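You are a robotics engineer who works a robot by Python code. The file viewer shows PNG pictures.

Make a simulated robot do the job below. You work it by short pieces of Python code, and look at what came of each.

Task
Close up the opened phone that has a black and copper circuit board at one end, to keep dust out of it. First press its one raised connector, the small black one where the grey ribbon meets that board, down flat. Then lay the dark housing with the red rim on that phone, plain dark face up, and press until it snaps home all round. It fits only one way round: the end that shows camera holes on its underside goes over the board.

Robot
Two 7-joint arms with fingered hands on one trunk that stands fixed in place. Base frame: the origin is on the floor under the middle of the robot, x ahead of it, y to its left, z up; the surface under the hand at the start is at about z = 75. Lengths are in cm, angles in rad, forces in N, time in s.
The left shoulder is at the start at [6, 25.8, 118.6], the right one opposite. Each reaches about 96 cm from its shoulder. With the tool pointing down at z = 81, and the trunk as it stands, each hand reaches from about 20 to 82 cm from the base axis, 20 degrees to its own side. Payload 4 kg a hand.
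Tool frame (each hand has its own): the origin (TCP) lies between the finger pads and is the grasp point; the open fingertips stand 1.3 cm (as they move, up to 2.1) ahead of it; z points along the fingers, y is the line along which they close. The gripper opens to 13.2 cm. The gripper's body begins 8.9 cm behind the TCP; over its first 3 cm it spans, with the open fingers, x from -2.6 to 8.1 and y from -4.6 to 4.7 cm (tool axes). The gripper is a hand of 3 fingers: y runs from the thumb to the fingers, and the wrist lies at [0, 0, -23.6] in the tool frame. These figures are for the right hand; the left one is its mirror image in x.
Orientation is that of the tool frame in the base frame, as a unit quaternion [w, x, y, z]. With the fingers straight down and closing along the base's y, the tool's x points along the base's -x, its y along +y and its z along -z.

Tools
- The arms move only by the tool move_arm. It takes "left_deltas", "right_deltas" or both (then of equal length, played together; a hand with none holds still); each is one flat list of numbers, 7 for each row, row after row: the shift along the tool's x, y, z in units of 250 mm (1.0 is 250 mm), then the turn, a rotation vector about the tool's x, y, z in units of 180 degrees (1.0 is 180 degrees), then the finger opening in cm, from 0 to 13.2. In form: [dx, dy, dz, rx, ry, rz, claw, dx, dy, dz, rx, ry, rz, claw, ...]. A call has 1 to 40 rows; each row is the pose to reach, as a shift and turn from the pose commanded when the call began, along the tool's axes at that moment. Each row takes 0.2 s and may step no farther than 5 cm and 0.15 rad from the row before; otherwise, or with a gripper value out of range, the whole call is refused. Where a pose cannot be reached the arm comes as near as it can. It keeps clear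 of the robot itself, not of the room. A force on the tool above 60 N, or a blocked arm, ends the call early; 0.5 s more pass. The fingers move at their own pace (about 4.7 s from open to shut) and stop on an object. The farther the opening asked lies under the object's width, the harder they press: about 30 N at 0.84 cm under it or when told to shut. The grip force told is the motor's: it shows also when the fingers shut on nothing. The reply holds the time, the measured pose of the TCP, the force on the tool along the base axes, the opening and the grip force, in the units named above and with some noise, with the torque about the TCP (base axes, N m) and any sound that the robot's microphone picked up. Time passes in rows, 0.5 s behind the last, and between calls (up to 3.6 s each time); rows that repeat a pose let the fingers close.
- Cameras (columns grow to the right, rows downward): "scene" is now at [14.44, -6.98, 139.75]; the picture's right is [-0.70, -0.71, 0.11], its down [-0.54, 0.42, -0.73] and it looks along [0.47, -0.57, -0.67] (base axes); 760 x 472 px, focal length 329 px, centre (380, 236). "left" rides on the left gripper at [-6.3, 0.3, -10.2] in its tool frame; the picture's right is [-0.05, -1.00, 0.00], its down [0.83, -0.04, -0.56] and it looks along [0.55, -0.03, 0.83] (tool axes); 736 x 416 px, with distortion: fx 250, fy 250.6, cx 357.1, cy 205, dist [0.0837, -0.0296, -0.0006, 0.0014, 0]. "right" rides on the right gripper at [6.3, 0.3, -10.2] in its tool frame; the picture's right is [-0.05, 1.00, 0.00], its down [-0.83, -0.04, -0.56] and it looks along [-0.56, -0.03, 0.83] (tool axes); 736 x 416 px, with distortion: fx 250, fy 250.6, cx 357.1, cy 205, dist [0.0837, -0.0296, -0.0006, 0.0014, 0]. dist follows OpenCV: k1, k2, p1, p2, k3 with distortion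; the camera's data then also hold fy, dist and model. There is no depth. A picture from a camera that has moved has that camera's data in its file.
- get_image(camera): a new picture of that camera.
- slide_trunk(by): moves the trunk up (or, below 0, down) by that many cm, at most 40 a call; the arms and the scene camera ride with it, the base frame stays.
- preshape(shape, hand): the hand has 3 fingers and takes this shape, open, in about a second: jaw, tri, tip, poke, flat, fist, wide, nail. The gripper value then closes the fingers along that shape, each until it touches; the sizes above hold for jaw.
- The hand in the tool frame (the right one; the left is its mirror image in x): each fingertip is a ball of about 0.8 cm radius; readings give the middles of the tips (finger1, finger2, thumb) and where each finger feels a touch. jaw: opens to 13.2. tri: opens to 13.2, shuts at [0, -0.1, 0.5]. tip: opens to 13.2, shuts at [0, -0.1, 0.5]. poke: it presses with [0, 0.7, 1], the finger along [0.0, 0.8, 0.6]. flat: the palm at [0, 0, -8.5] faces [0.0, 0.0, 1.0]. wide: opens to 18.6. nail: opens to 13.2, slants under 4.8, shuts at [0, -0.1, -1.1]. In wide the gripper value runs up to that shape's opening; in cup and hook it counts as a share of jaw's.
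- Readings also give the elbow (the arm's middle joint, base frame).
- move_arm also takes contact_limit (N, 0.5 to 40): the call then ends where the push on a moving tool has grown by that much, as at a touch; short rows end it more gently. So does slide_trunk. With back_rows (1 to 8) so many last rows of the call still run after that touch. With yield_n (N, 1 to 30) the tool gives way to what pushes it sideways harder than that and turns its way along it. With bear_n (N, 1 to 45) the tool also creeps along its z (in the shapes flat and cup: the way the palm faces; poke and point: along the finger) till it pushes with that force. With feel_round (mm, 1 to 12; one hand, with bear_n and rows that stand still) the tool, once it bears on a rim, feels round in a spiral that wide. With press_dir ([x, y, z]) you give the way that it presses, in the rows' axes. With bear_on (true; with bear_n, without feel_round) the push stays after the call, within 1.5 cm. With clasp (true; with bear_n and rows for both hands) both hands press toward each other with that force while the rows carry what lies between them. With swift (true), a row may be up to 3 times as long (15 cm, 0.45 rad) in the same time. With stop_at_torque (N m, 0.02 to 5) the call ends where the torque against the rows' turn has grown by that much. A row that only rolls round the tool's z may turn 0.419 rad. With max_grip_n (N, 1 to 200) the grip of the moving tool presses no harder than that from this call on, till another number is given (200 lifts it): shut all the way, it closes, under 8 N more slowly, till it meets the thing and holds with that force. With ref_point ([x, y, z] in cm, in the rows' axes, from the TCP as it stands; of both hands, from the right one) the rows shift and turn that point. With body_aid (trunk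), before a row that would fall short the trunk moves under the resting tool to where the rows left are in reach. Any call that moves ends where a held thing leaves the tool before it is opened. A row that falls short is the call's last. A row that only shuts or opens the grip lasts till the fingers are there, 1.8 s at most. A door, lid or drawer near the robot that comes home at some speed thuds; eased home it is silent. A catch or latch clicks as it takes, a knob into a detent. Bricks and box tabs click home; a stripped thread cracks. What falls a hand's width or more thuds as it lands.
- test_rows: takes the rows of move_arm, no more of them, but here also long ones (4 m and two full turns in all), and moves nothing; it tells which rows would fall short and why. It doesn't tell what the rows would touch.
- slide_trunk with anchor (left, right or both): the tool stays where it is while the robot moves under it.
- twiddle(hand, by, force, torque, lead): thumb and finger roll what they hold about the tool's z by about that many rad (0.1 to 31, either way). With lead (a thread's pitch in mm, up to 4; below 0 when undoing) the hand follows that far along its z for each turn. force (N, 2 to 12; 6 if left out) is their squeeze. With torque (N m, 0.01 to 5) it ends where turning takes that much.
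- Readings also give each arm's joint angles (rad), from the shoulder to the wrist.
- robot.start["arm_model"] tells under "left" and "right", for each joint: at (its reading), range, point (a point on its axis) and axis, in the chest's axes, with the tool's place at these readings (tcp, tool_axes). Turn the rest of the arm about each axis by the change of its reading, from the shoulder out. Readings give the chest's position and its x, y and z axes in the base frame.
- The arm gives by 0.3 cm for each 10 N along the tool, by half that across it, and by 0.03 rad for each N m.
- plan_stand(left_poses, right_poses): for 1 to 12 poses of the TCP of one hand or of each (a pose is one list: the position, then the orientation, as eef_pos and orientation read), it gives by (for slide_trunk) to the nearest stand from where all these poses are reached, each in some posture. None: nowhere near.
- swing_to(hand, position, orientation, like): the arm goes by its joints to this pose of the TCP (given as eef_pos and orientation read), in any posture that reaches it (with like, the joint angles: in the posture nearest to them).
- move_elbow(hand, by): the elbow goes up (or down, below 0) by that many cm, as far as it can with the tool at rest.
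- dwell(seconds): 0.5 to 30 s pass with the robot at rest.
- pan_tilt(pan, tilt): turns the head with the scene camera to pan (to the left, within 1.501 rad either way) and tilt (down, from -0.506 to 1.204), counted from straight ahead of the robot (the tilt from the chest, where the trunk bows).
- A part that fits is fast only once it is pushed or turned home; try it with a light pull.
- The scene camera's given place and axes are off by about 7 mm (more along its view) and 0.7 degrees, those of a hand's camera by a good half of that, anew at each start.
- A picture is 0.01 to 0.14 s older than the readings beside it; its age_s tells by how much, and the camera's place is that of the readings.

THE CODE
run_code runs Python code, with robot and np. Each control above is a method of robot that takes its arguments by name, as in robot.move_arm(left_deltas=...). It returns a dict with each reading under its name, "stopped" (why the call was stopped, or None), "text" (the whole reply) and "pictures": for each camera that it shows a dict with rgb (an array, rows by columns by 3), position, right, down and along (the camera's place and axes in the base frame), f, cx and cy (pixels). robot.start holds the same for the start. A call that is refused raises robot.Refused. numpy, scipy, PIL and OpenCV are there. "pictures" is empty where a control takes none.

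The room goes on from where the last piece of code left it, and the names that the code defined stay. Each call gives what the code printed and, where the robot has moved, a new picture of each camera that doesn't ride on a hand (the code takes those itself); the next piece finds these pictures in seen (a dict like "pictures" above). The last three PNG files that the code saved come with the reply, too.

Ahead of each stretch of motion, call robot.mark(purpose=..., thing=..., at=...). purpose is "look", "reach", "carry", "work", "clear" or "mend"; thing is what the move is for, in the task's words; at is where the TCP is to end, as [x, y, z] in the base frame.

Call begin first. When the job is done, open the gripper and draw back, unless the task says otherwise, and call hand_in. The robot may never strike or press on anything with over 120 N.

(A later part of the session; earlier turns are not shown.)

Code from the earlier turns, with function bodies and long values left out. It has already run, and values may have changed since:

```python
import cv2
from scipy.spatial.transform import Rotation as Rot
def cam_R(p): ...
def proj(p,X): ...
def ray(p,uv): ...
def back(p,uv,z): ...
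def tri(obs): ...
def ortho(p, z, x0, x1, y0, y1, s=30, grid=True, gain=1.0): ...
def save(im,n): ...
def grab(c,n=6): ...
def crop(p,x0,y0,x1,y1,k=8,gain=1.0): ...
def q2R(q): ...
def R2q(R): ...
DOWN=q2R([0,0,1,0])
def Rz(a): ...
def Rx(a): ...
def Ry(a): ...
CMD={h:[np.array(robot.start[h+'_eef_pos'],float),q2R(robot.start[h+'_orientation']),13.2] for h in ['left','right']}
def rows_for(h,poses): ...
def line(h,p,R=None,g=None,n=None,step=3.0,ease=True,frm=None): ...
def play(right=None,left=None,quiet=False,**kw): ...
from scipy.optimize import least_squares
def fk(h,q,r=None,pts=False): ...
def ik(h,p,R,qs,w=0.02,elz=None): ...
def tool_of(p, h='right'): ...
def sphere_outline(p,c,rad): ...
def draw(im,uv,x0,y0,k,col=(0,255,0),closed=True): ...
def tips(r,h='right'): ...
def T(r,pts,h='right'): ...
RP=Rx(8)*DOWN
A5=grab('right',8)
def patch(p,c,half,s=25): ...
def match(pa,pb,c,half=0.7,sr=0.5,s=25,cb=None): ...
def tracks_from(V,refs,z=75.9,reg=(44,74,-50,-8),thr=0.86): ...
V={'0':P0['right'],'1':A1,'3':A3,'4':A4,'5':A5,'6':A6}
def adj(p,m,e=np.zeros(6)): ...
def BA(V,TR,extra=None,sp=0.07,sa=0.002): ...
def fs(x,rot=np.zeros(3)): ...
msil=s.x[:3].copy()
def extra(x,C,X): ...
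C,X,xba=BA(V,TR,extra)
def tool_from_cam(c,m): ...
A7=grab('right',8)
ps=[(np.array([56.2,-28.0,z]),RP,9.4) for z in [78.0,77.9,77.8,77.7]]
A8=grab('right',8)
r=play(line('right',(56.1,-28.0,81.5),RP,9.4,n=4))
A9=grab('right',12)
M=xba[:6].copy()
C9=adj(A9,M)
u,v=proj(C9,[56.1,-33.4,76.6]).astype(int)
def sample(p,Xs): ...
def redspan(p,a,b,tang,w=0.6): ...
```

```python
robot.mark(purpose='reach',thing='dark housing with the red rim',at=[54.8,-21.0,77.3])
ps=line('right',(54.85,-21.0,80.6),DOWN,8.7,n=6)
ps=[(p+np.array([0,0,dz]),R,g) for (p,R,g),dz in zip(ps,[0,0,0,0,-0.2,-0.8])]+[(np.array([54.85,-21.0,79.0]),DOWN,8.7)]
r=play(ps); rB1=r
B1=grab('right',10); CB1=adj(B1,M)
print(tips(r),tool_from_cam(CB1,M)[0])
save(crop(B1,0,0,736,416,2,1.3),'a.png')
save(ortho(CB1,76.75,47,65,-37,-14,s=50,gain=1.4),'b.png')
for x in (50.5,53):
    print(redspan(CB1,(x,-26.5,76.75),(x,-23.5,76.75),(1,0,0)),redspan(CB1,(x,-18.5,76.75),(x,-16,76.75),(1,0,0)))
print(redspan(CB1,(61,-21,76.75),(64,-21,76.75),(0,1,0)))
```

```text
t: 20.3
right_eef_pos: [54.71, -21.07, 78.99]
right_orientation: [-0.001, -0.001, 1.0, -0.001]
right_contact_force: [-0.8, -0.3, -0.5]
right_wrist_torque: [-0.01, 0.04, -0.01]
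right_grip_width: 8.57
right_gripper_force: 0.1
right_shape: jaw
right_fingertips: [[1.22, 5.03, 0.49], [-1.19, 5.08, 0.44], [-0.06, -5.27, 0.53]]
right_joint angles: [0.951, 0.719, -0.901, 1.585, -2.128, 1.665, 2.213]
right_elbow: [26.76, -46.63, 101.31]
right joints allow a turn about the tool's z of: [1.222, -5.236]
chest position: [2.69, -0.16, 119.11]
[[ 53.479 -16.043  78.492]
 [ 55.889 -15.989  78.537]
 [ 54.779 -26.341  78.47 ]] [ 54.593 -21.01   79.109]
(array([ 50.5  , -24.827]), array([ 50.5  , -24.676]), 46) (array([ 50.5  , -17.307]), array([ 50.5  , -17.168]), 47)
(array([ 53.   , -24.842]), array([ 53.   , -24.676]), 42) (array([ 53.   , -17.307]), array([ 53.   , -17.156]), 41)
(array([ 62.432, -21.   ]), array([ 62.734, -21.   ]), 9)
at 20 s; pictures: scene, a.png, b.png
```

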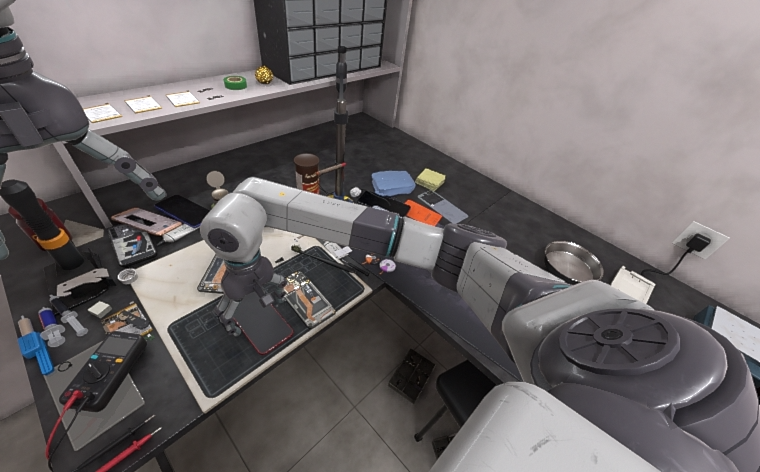

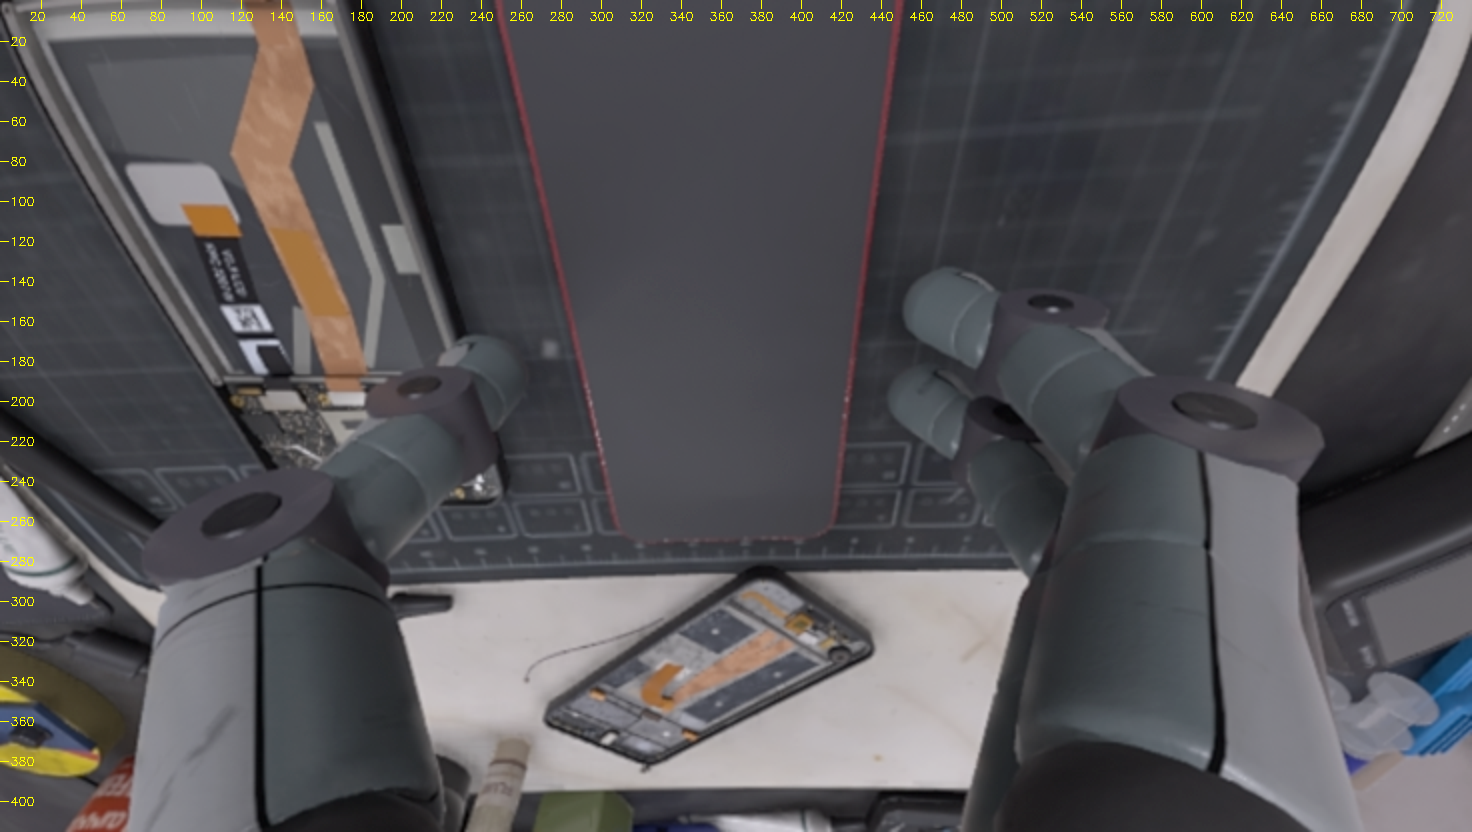

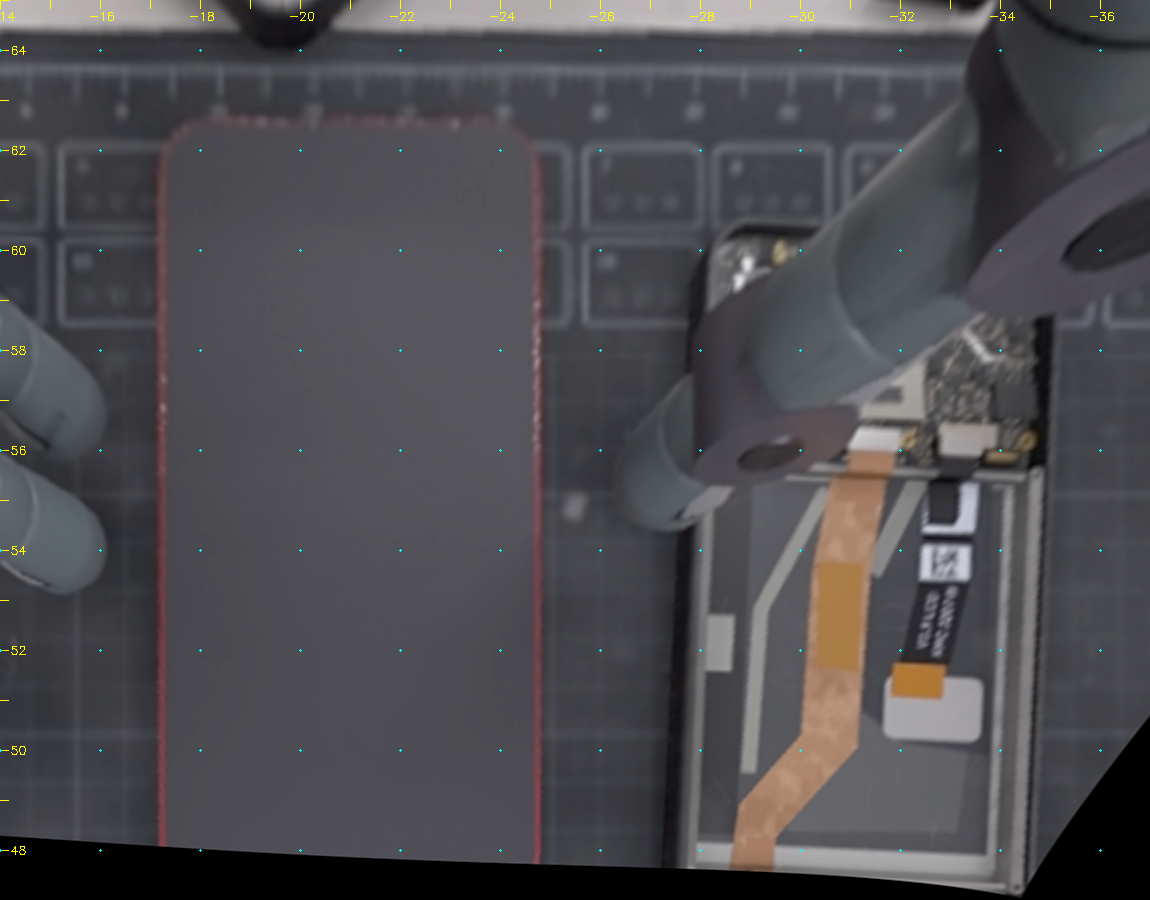

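```python
robot.mark(purpose='reach',thing='dark housing with the red rim',at=[54.9,-20.93,77.2])
ps=[(np.array([54.92,-20.93,z]),DOWN,8.7) for z in [78.5,78.0,77.7,77.5,77.35,77.22,77.1,77.0]]
r=play(ps,contact_limit=3); rB2=r
B2=grab('right',8); CB2=adj(B2,M)
print(r['stopped'],tips(r),tool_from_cam(CB2,M)[0])
save(crop(B2,120,60,600,330,3,1.4),'a.png')
```

```text
t: 22.4
right_eef_pos: [54.95, -20.86, 77.41]
right_orientation: [-0.001, -0.001, 1.0, 0.0]
right_contact_force: [0.2, 0.3, -0.2]
right_wrist_torque: [-0.01, -0.01, 0.0]
right_grip_width: 8.58
right_gripper_force: 0.0
right_shape: jaw
right_fingertips: [[1.22, 5.03, 0.49], [-1.19, 5.08, 0.44], [-0.06, -5.27, 0.53]]
right_joint angles: [0.937, 0.707, -0.911, 1.559, -2.143, 1.635, 2.203]
right_elbow: [26.69, -45.95, 100.51]
right joints allow a turn about the tool's z of: [1.222, -5.236]
chest position: [2.69, -0.15, 119.11]
stopped in row 8 (right hand): the force on the tool changed by as much as was asked; the commanded pose now lies on the row's line, as far along as the tool got
stopped in row 8 (right hand): the force on the tool changed by as much as was asked; the commanded pose now lies on the row's line, as far along as the tool got [[ 53.719 -15.832  76.922]
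 [ 56.129 -15.778  76.968]
 [ 55.019 -26.13   76.88 ]] [ 54.822 -20.99   77.492]
at 22 s; pictures: scene, a.png
```

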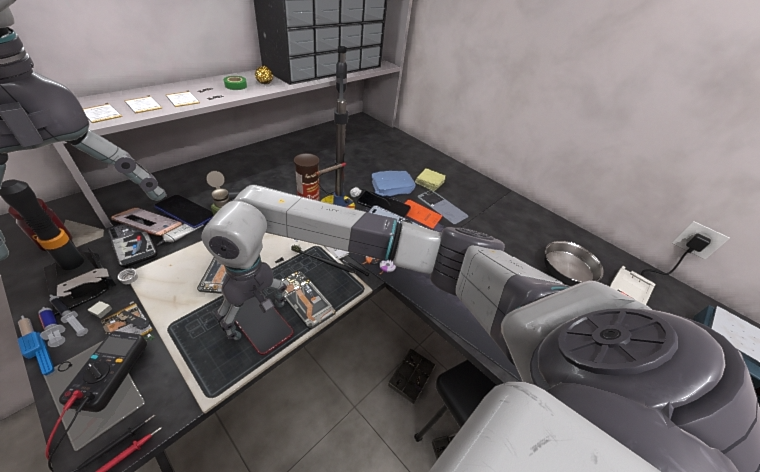

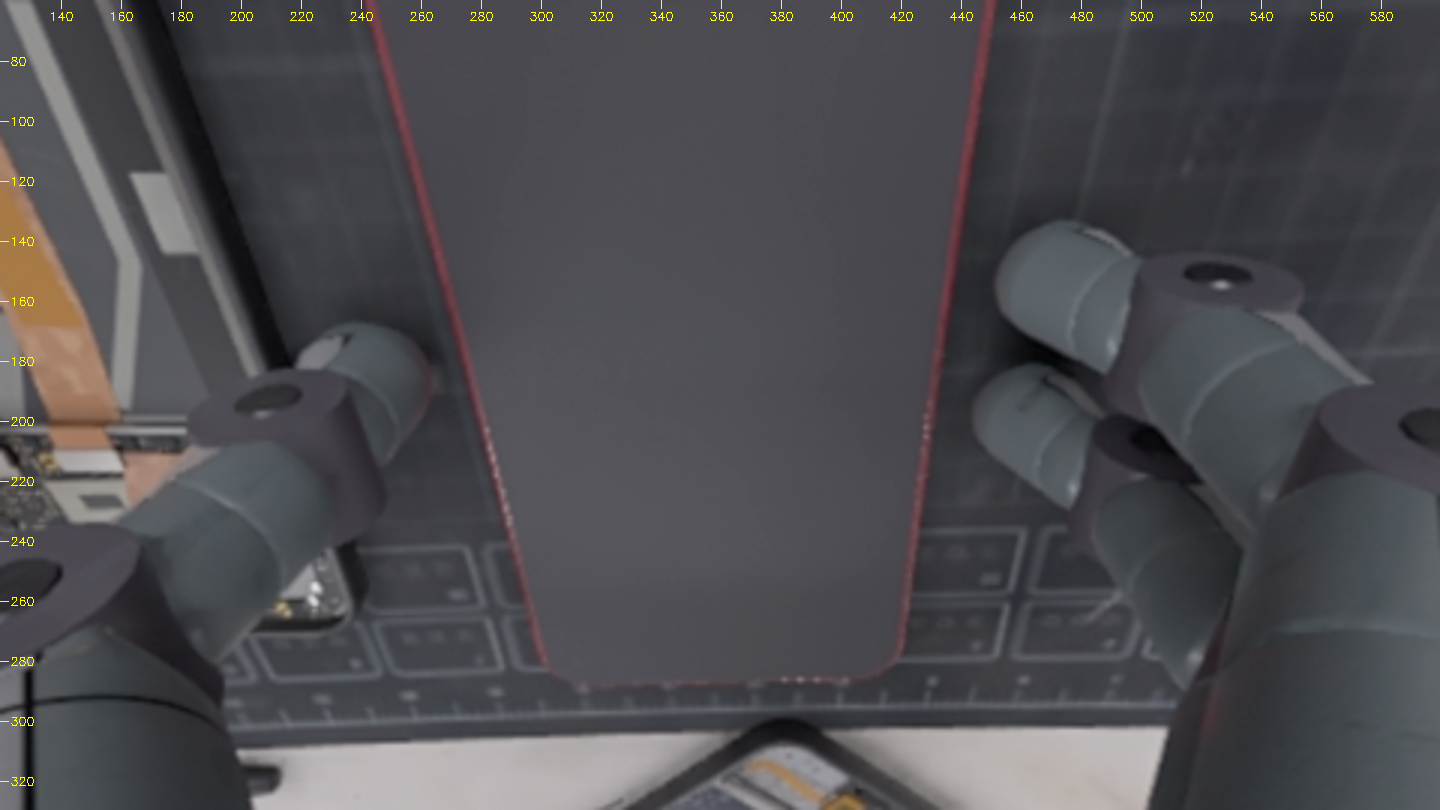

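```python
CMD['right']=[np.array([54.92,-20.93,77.38]),DOWN,8.7]
robot.mark(purpose='reach',thing='dark housing with the red rim',at=[54.9,-20.93,77.3])
ps=[(np.array([54.92,-20.93,77.3]),DOWN,6.7)]*5
r=play(ps,max_grip_n=12); rB3=r
B3=grab('right',8); CB3=adj(B3,M)
print(r['stopped'],tips(r),tool_from_cam(CB3,M)[0])
save(crop(B3,120,60,600,330,3,1.4),'a.png')
```

```text
t: 24.5
right_eef_pos: [54.91, -20.88, 77.43]
right_orientation: [-0.001, -0.001, 1.0, 0.0]
right_contact_force: [-0.4, 1.8, 2.5]
right_mean force: [0.08, 1.52, 2.64]
right_wrist_torque: [0.04, 0.03, -0.03]
right_grip_width: 7.15
right_gripper_force: 5.4
right_shape: jaw
right_fingertips: [[1.17, 4.22, 0.42], [-1.19, 4.3, 0.51], [-0.05, -4.64, 0.44]]
right_touch: [[1.12, 3.85, 0.81], [-1.2, 3.72, 0.81], [0.01, -3.89, 0.83]]
right_joint angles: [0.937, 0.709, -0.909, 1.559, -2.142, 1.634, 2.203]
right_elbow: [27.11, -46.0, 100.7]
right joints allow a turn about the tool's z of: [1.222, -5.236]
chest position: [2.56, -0.13, 119.18]
None [[ 53.731 -16.662  77.012]
 [ 56.09  -16.578  76.918]
 [ 54.968 -25.52   76.99 ]] [ 54.784 -21.007  77.504]
at 25 s; pictures: scene, a.png
```

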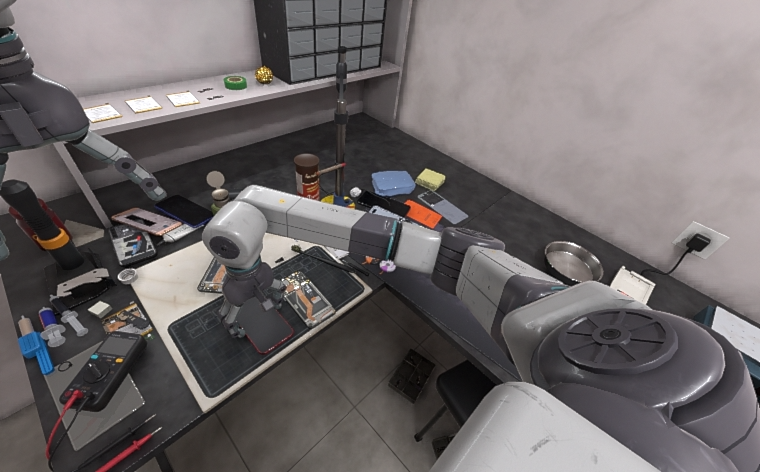

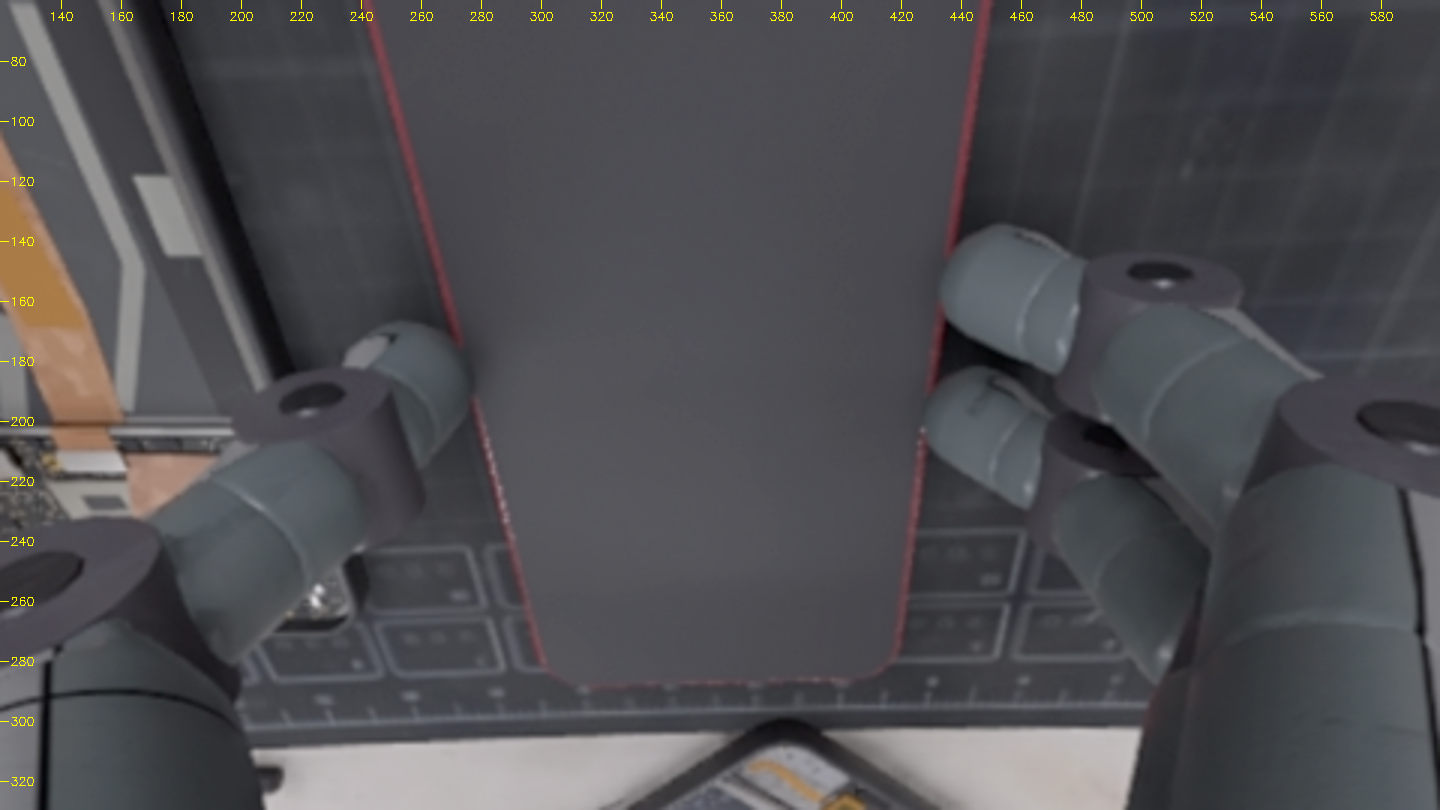

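```python
robot.mark(purpose='carry',thing='dark housing with the red rim',at=[54.9,-20.93,80.3])
ps=[(np.array([54.92,-20.93,z]),DOWN,6.7) for z in [77.7,78.4,79.3,80.3]]
r=play(ps); rB4=r
B4=grab('right',8); CB4=adj(B4,M)
print(r['stopped'],tool_from_cam(CB4,M)[0])
save(crop(B4,120,60,600,330,3,1.4),'a.png')
```

```text
t: 25.6
right_eef_pos: [54.87, -20.87, 80.06]
right_orientation: [-0.001, -0.001, 1.0, -0.001]
right_contact_force: [0.0, 0.1, 1.4]
right_wrist_torque: [-0.03, 0.04, -0.05]
right_grip_width: 6.6
right_gripper_force: 0.0
right_shape: jaw
right_fingertips: [[1.15, 4.12, 0.52], [-1.22, 4.09, 0.47], [0.07, -4.14, 0.43]]
right_joint angles: [0.965, 0.717, -0.895, 1.592, -2.119, 1.682, 2.218]
right_elbow: [27.14, -46.57, 101.49]
right joints allow a turn about the tool's z of: [1.047, -5.236]
chest position: [2.58, -0.15, 119.18]
stopped in row 4 (right hand): the held thing left the tool; the commanded pose is now the measured one
stopped in row 4 (right hand): the held thing left the tool; the commanded pose is now the measured one [ 54.804 -20.914  80.094]
at 26 s; pictures: scene, a.png
```

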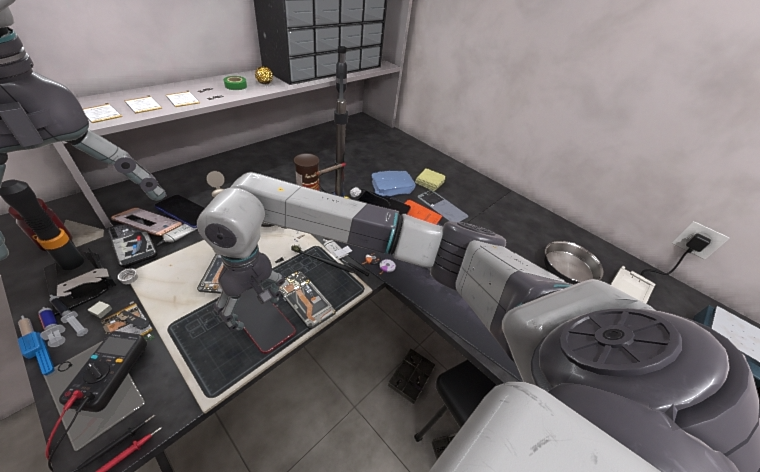

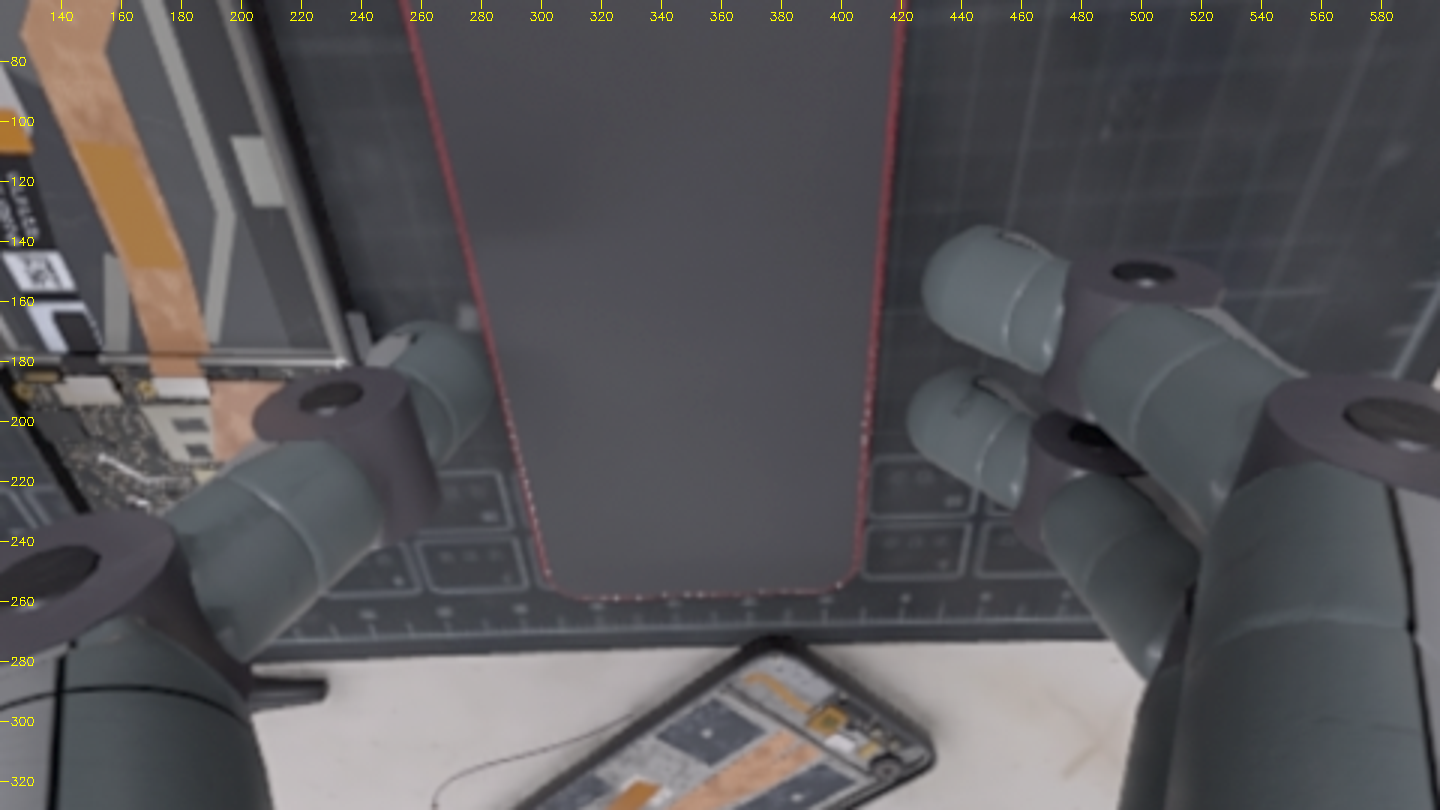

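```python
V.update({'9':A9,'b1':B1,'b2':B2,'b3':B3,'b4':B4})
Vc={k:(C[k] if k in C else adj(V[k],M)) for k in V}
TR=tracks_from(Vc,['9','b1','4','1'],z=76.2,reg=(44,76,-50,-4))
TR=[t for t in TR if not(46<t[0][0]<63.8 and -26<t[0][1]<-16)]
print(len(TR))
def extra0(x,C,X): return (x[:3]-msil)/[.05,.05,.1]
C,X,xba=BA(V,TR,extra0); M=xba[:6].copy()
matidx=[i for i,P_ in enumerate(X) if abs(P_[2]-76.1)<0.25 and 46<P_[0]<64 and (-43<P_[1]<-36 or -27<P_[1]<-25.2 or P_[1]>-15.5)]
co=np.linalg.lstsq(np.c_[X[matidx,0]-54,X[matidx,1]+26,np.ones(len(matidx))],X[matidx,2],rcond=None)[0]; print('mat plane',co*[100,100,1])
for k in ['b1','b2','b3','b4']:
    tp,tR=tool_from_cam(C[k],M); print(k,tp,np.degrees((tR*DOWN.inv()).as_rotvec()))
for k in ['1','4','9','b1','b2','b3','b4']:
    p=C[k]
    print(k,p['position'],'R',redspan(p,(52,-26.5,76.7),(52,-23.5,76.7),(1,0,0)),'L',redspan(p,(52,-18.5,76.7),(52,-16,76.7),(1,0,0)))
save(ortho(C['b4'],76.7,47,65,-37,-14,s=50,gain=1.4),'b.png')
save(np.vstack([ortho(C['0'],z,41,49,-48,-14,s=40,gain=1.4) for z in (75.85,75.2)]),'a.png')
```

```text
349
mount [0.09  0.326 0.485] [-0.05  -0.012 -0.191] sd [0.049 0.049 0.095 0.003 0.002 0.003]
0 [0.011 0.01  0.03 ] [-0.02  -0.013  0.054] 139 0.19
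1 [-0.017  0.043 -0.079] [ 0.029 -0.008  0.055] 270 0.08
3 [-0.065 -0.038 -0.22 ] [0.04  0.017 0.073] 147 0.08
4 [-0.001 -0.001  0.037] [-0.024 -0.025  0.014] 128 0.07
5 [ 0.02  -0.031  0.037] [-0.106  0.026  0.107] 216 0.08
6 [ 0.06  -0.082  0.112] [-0.051 -0.016  0.014] 237 0.08
9 [-0.011  0.071  0.045] [ 0.014 -0.006 -0.087] 271 0.08
b1 [ 0.069 -0.073  0.014] [-0.025  0.073 -0.002] 165 0.07
b2 [ 0.001  0.046 -0.001] [ 0.064 -0.012 -0.06 ] 131 0.08
b3 [-0.001  0.051  0.004] [ 0.053 -0.008 -0.071] 135 0.06
b4 [-0.066  0.003  0.02 ] [ 0.014 -0.037 -0.079] 162 0.1
mat plane [ 0.181  0.212 76.098]
b1 [ 54.649 -21.087  79.116] [-0.119  0.174  0.156]
b2 [ 54.824 -20.939  77.492] [-0.03   0.154  0.185]
b3 [ 54.784 -20.954  77.508] [-0.025  0.145  0.171]
b4 [ 54.744 -20.917  80.118] [-0.062  0.114  0.188]
1 [ 46.657 -32.134  96.128] R (array([ 52.   , -25.008]), array([ 52.   , -24.706]), 56) L (array([ 52.   , -17.357]), array([ 52.   , -17.143]), 23)
4 [ 50.312 -33.168  89.323] R (array([ 52.   , -25.008]), array([ 52.   , -24.706]), 59) L (array([ 52.   , -17.294]), array([ 52.   , -17.143]), 11)
9 [ 50.153 -29.105  91.574] R (array([ 52.   , -24.947]), array([ 52.   , -24.721]), 62) L (array([ 52.   , -17.332]), array([ 52.   , -17.143]), 26)
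b1 [ 48.923 -20.721  89.111] R (array([ 52.   , -24.917]), array([ 52.   , -24.766]), 42) L (array([ 52.   , -17.357]), array([ 52.   , -17.206]), 44)
b2 [ 49.094 -20.591  87.485] R (array([ 52.   , -24.902]), array([ 52.   , -24.766]), 43) L (array([ 52.   , -17.344]), array([ 52.   , -17.219]), 49)
b3 [ 49.053 -20.606  87.501] R (array([ 52.   , -24.962]), array([ 52.   , -24.842]), 42) L (array([ 52.   , -17.407]), array([ 52.   , -17.281]), 47)
b4 [ 49.007 -20.564  90.107] R (array([ 52.   , -25.399]), array([ 52.   , -25.249]), 39) L (array([ 52.   , -17.847]), array([ 52.   , -17.683]), 46)
at 26 s; pictures: b.png, a.png
```

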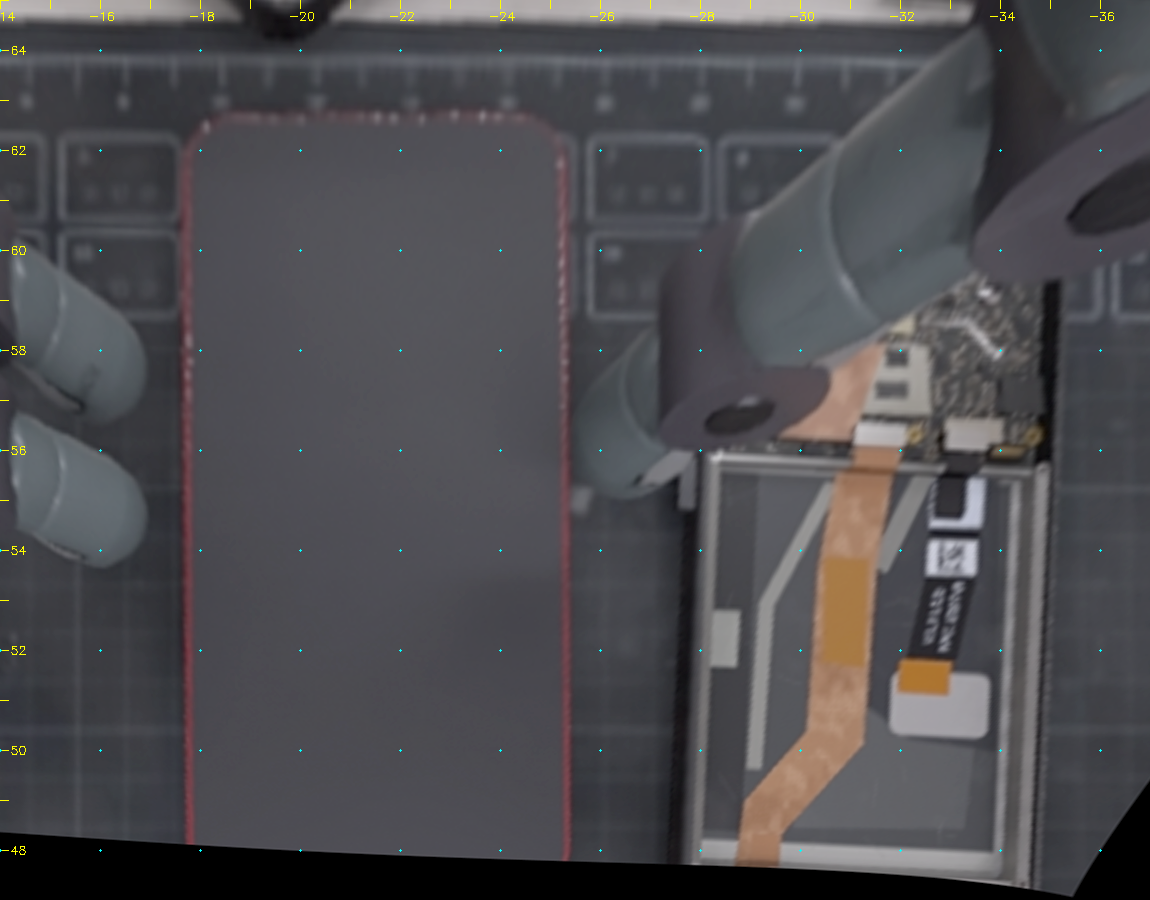

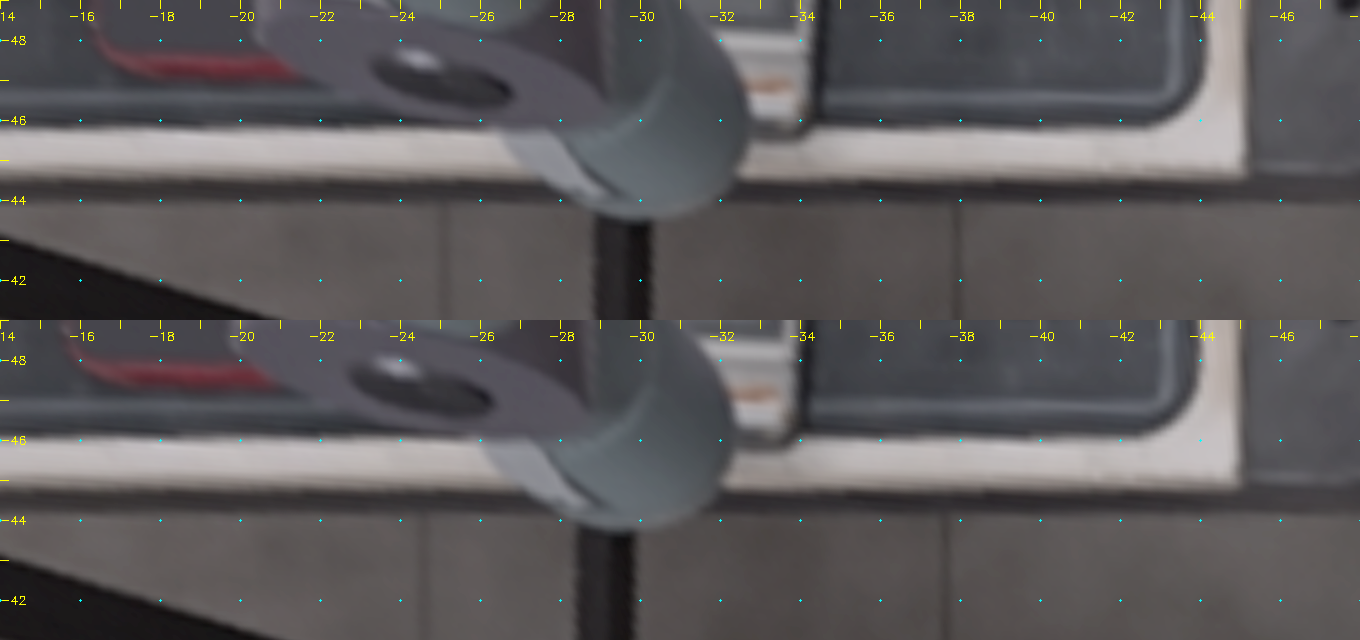

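```python
Y=-21.38
pre=[(np.array(p),DOWN,8.4) for p in [(54.3,-20.95,80.0),(53.0,-21.1,79.9),(51.5,-21.25,79.7),(50.3,-21.35,79.4),(49.8,Y,78.9),(49.75,Y,78.3),(49.75,Y,77.8),(49.75,Y,77.5),(49.75,Y,77.36)]]
print(robot.test_rows(right_deltas=rows_for('right',pre+[(np.array([43,Y,77.3]),DOWN,7),(np.array([43,Y,76.9]),DOWN,7),(np.array([44,Y,85]),DOWN,7)]))['text'])
robot.mark(purpose='mend',thing='dark housing with the red rim',at=[49.75,Y,77.36])
r=play(pre,contact_limit=5); rB5=r
B5=grab('right',8); CB5=adj(B5,M)
print(r['stopped'],tool_from_cam(CB5,M)[0])
save(crop(B5,60,40,620,380,3,1.4),'a.png')
```

```text
every row is in reach
right fingertips at the last pose, as now bent (base frame): [[42.8, -17.3, 84.4], [45.2, -17.3, 84.4], [44.0, -25.6, 84.5]]
t: 29.3
right_eef_pos: [49.72, -21.39, 77.34]
right_orientation: [0.0, -0.002, 1.0, 0.001]
right_contact_force: [-0.4, -1.5, 4.6]
right_wrist_torque: [0.22, 0.04, 0.09]
right_grip_width: 8.15
right_gripper_force: 0.1
right_shape: jaw
right_fingertips: [[1.24, 5.04, 0.47], [-1.21, 5.0, 0.45], [0.04, -5.02, 0.36]]
right_touch: [[1.08, 5.28, 1.41], [-1.18, 5.24, 1.35], -]
right_joint angles: [0.857, 0.81, -0.902, 1.742, -2.122, 1.628, 2.285]
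right_elbow: [24.01, -48.7, 100.78]
right joints allow a turn about the tool's z of: [1.047, -5.411]
chest position: [2.54, -0.17, 119.18]
None [ 49.574 -21.389  77.42 ]
at 29 s; pictures: scene, a.png
```

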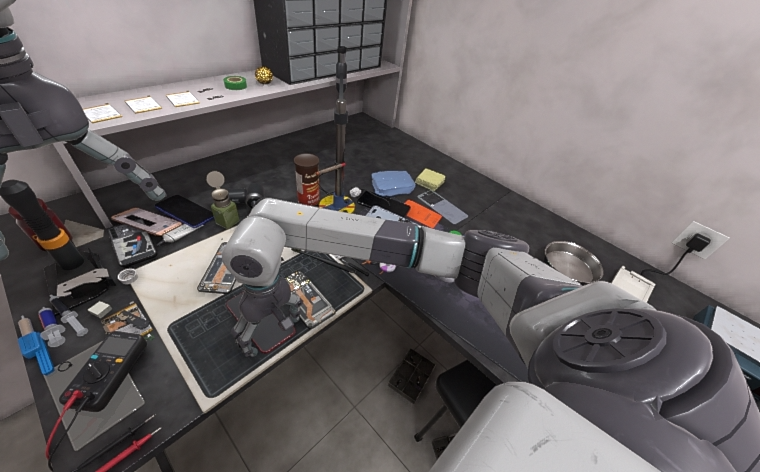

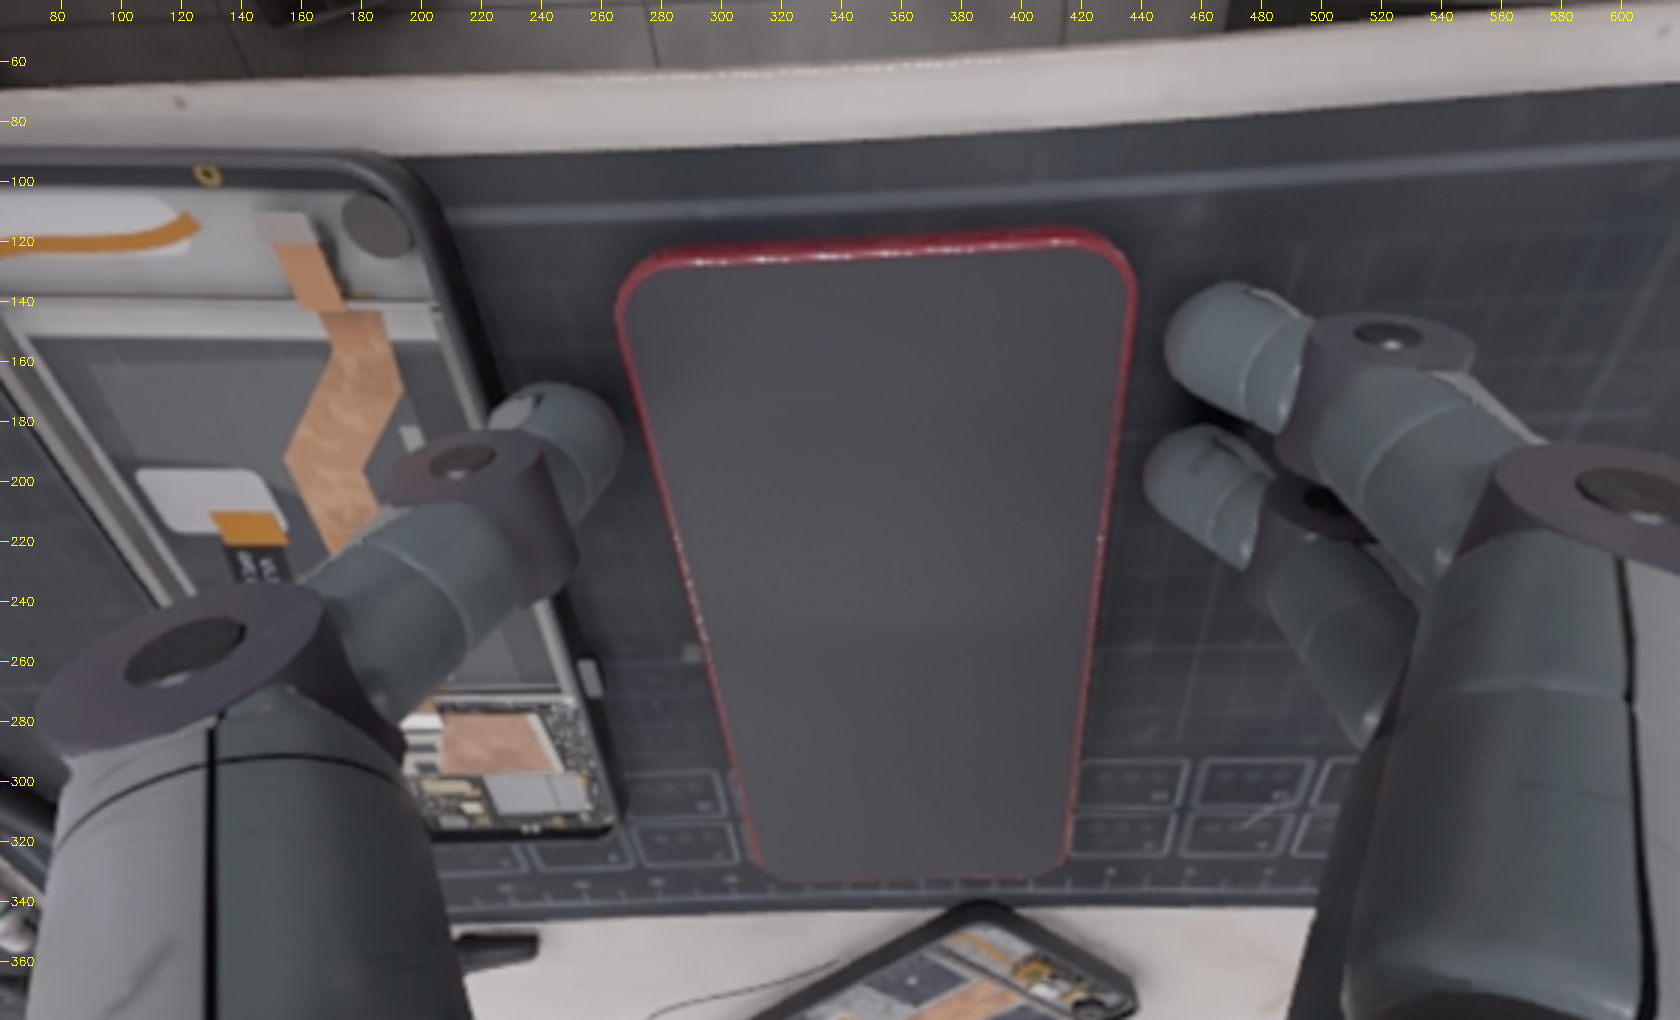

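```python
print('board edge',back(CB5,(350,60),75.85),'mat edge',back(CB5,(350,85),75.9),'housing end',back(CB5,(350,122),76.72))
robot.mark(purpose='mend',thing='dark housing with the red rim',at=[43.0,-21.1,77.45])
r=play([(np.array([49.75,Y,77.44]),DOWN,6.8)]*2,quiet=True)
print(r['right_gripper_force'],r['right_grip_width'],r.get('right_touch'),r['right_contact_force'])
if r['right_gripper_force']>1.5:
    r=play(line('right',(43.0,-21.1,77.44),DOWN,6.8,n=10)); rB6=r
B6=grab('right',8); CB6=adj(B6,M)
print(r['stopped'],tool_from_cam(CB6,M)[0])
save(crop(B6,60,40,620,380,3,1.4),'a.png')
```

```text
board edge [ 44.686 -21.391  75.85 ] mat edge [ 45.547 -21.444  75.9  ] housing end [ 46.795 -21.503  76.72 ]
5.1 7.07 [[1.21, 3.82, 0.83], [-1.16, 3.79, 0.85], [0.03, -3.94, 0.88]] [-1.0, 2.0, 2.3]
t: 33.3
right_eef_pos: [43.01, -21.19, 77.43]
right_orientation: [0.0, -0.001, 1.0, 0.0]
right_contact_force: [-0.2, -0.3, 0.8]
right_wrist_torque: [0.04, -0.06, 0.01]
right_grip_width: 5.68
right_gripper_force: 1.5
right_shape: jaw
right_fingertips: [[1.18, 3.4, 0.53], [-1.21, 3.71, 0.42], [-0.05, -3.75, 0.46]]
right_touch: [-, [-1.36, 3.42, 1.14], [-0.22, -4.23, 1.33]]
right_joint angles: [0.761, 0.92, -0.902, 1.962, -2.121, 1.614, 2.409]
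right_elbow: [20.41, -51.36, 101.42]
right joints allow a turn about the tool's z of: [1.047, -5.411]
chest position: [2.52, -0.18, 119.18]
None [ 42.957 -21.218  77.473]
at 33 s; pictures: scene, a.png
```

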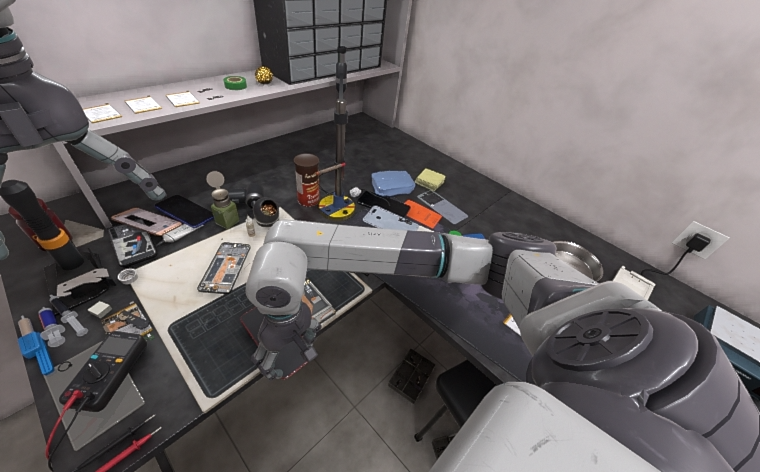

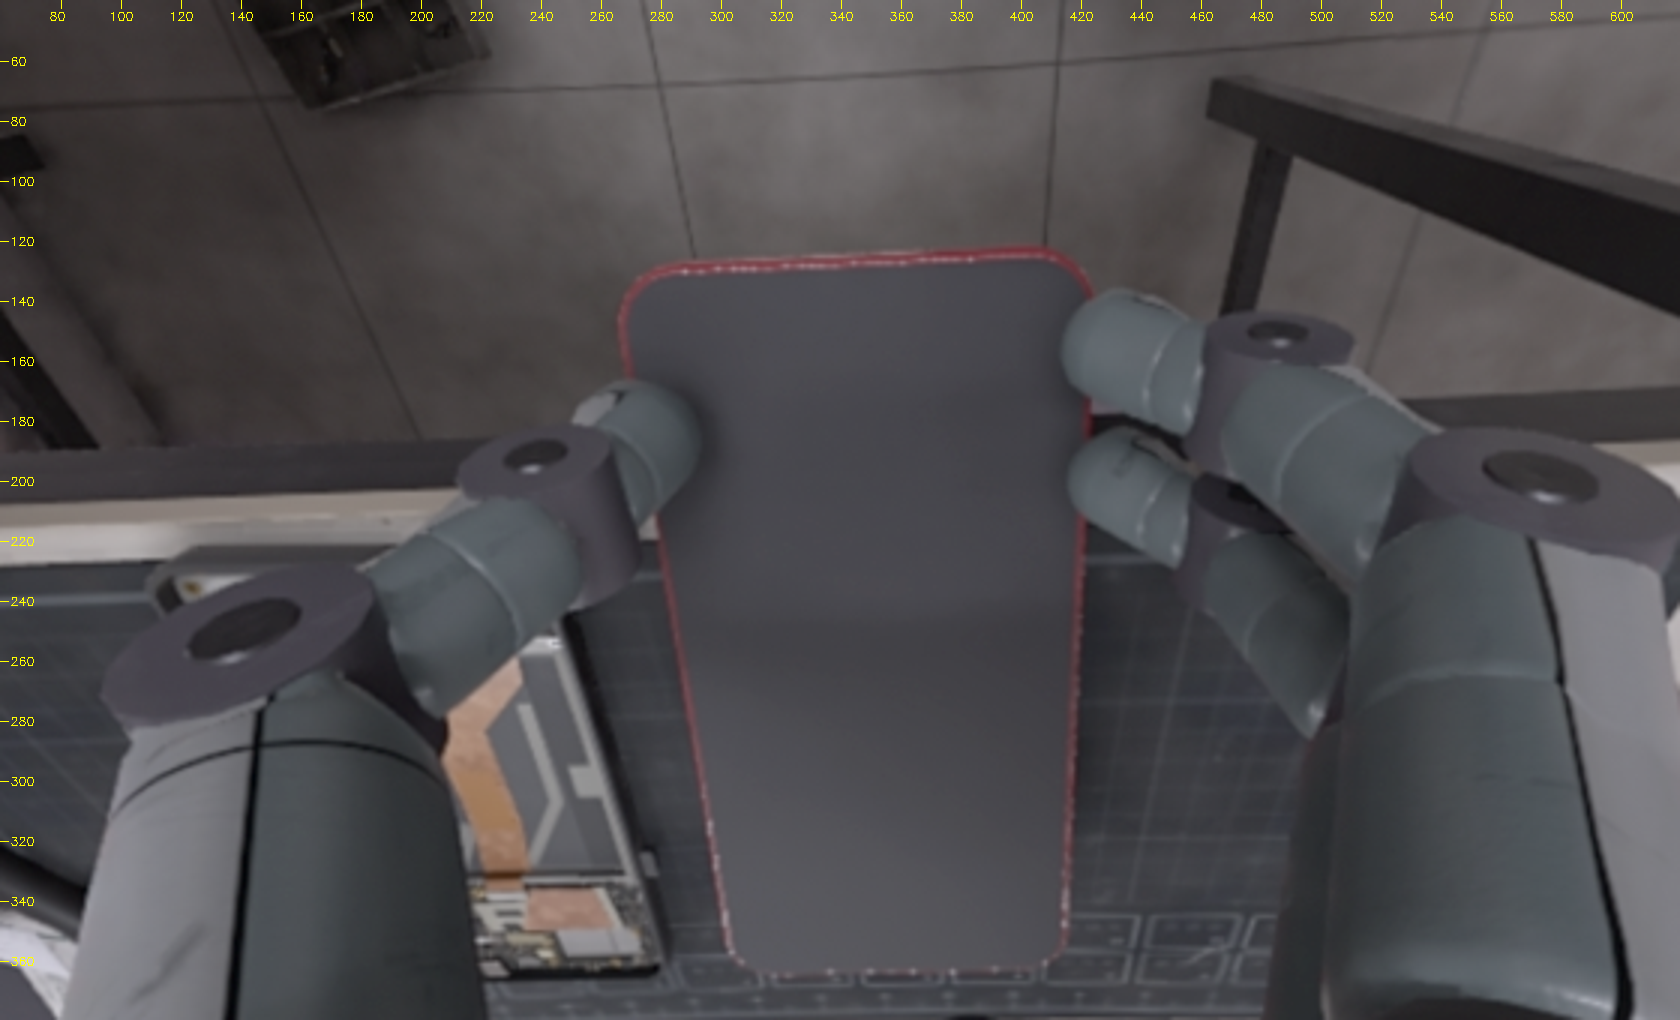

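```python
def rrect(Lh,Wh,rad,step=0.25):
    pts=[];nr=[]
    for sx,sy,a0 in [(1,1,0),(-1,1,90),(-1,-1,180),(1,-1,270)]:
        for a in np.radians(a0+np.linspace(0,90,7)):
            n=np.array([np.cos(a),np.sin(a),0]); pts.append(np.array([sx*(Lh-rad),sy*(Wh-rad),0])+rad*n); nr.append(n)
    for s in (1,-1):
        for t in np.linspace(-1,1,56)[1:-1]: pts.append([t*(Lh-rad),s*Wh,0]); nr.append([0,s,0])
        for t in np.linspace(-1,1,24)[1:-1]: pts.append([s*Lh,t*(Wh-rad),0]); nr.append([s,0,0])
    return np.array(pts,float),np.array(nr,float)
def edge_obs(p,c,R,dims,sr):
    # inner edge of the red rim
    pts,nr=rrect(*dims); Xw=c+R.apply(pts); uv=proj(p,Xw)
    tg=proj(p,Xw+0.02*R.apply(np.cross([0,0,1],nr)))-uv; tg/=np.linalg.norm(tg,axis=1)[:,None]+1e-9
    n=np.c_[tg[:,1],-tg[:,0]]; n*=np.sign(np.sum(n*(proj(p,Xw+0.02*R.apply(nr))-uv),1))[:,None]
    t=np.arange(-sr,sr+.01,.25); G=(uv[:,None]+n[:,None]*t[None,:,None]).astype(np.float32)
    im=p['rgb'].astype(np.float32); red=cv2.remap(im[...,0]-im[...,1]-np.maximum(0,im[...,1]-im[...,2])*2,G[...,0],G[...,1],cv2.INTER_CUBIC)
    H,W=im.shape[:2]; o=[]
    for i in range(len(pts)):
        if not(3<uv[i,0]<W-4 and 3<uv[i,1]<H-4): continue
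        j=red[i].argmax()
        if red[i,j]<9: continue
        h=(red[i,j]+1)/2; k=j
        while k>0 and red[i,k]>h: k-=1
        if k==0: continue
        tt=t[k]+.25*(h-red[i,k])/(red[i,k+1]-red[i,k]); o.append((i,uv[i]+n[i]*tt,n[i],min(1,red[i,j]/30)))
    return [np.array(a) for a in zip(*o)]
def fit_h(p,c,R,dims,srs=(10,6,4,3),free='pose'):
    c=np.array(c,float); dims=np.array(dims,float)
    for sr in srs:
        I,U,N,Wt=edge_obs(p,c,R,dims,sr)
        def un(x):
            if free=='pose': return c+x[:3],Rot.from_rotvec(x[3:6])*R,dims
            if free=='flat': return c+[x[0],x[1],0],Rot.from_rotvec([0,0,x[2]])*R,dims+x[3:6]
        def f(x):
            c2,R2,d2=un(x); return Wt*np.sum((proj(p,c2+R2.apply(rrect(*d2)[0][I]))-U)*N,1)
        s=least_squares(f,np.zeros(6),loss='cauchy',f_scale=max(.3,sr/8)); c,R,dims=un(s.x)
    print('fit',c,'rpy',R.as_euler('xyz',degrees=True),dims,len(I),np.median(abs(s.fun)).round(2))
    return c,R,dims
I3=Rot.identity()
V['b5']=B5
_,_,HD=fit_h(C['1'],(54.82,-21.06,76.76),I3,(7.8,3.68,1.0),(4,3,3),'flat')
_,_,HD2=fit_h(CB5,(54.75,-21.55,76.76),I3,(7.8,3.68,1.0),(5,4,3),'flat')
HD=np.array([HD[0],HD2[1],HD2[2]])
fit_h(C['b2'],(54.82,-21.06,76.76),I3,HD,(4,3))
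fit_h(CB5,(54.75,-21.55,76.76),I3,HD,(4,3))
hc,hR,_=fit_h(CB6,(47.9,-21.4,77.2),Ry(-10),HD)
im=crop(B6,200,90,520,400,3,1.4); draw(im,proj(CB6,hc+hR.apply(rrect(*HD)[0][:28])),200,90,3); save(im,'a.png')
save(crop(grab('left',4),380,30,560,220,6,1.3),'b.png')
```

```text
fit [ 54.776 -21.061  76.76 ] rpy [0.    0.    0.081] [7.668 3.654 0.908] 143 0.07
fit [ 54.589 -21.496  76.76 ] rpy [0.    0.    0.276] [7.663 3.657 0.943] 157 0.13
fit [ 54.823 -21.06   76.822] rpy [ 0.118  0.428 -0.019] [7.668 3.657 0.943] 125 0.05
fit [ 54.589 -21.497  76.749] rpy [0.053 0.326 0.276] [7.668 3.657 0.943] 155 0.07
fit [ 48.252 -21.686  77.306] rpy [  0.162 -11.583  -0.028] [7.668 3.657 0.943] 132 0.06
at 33 s; pictures: a.png, b.png
```

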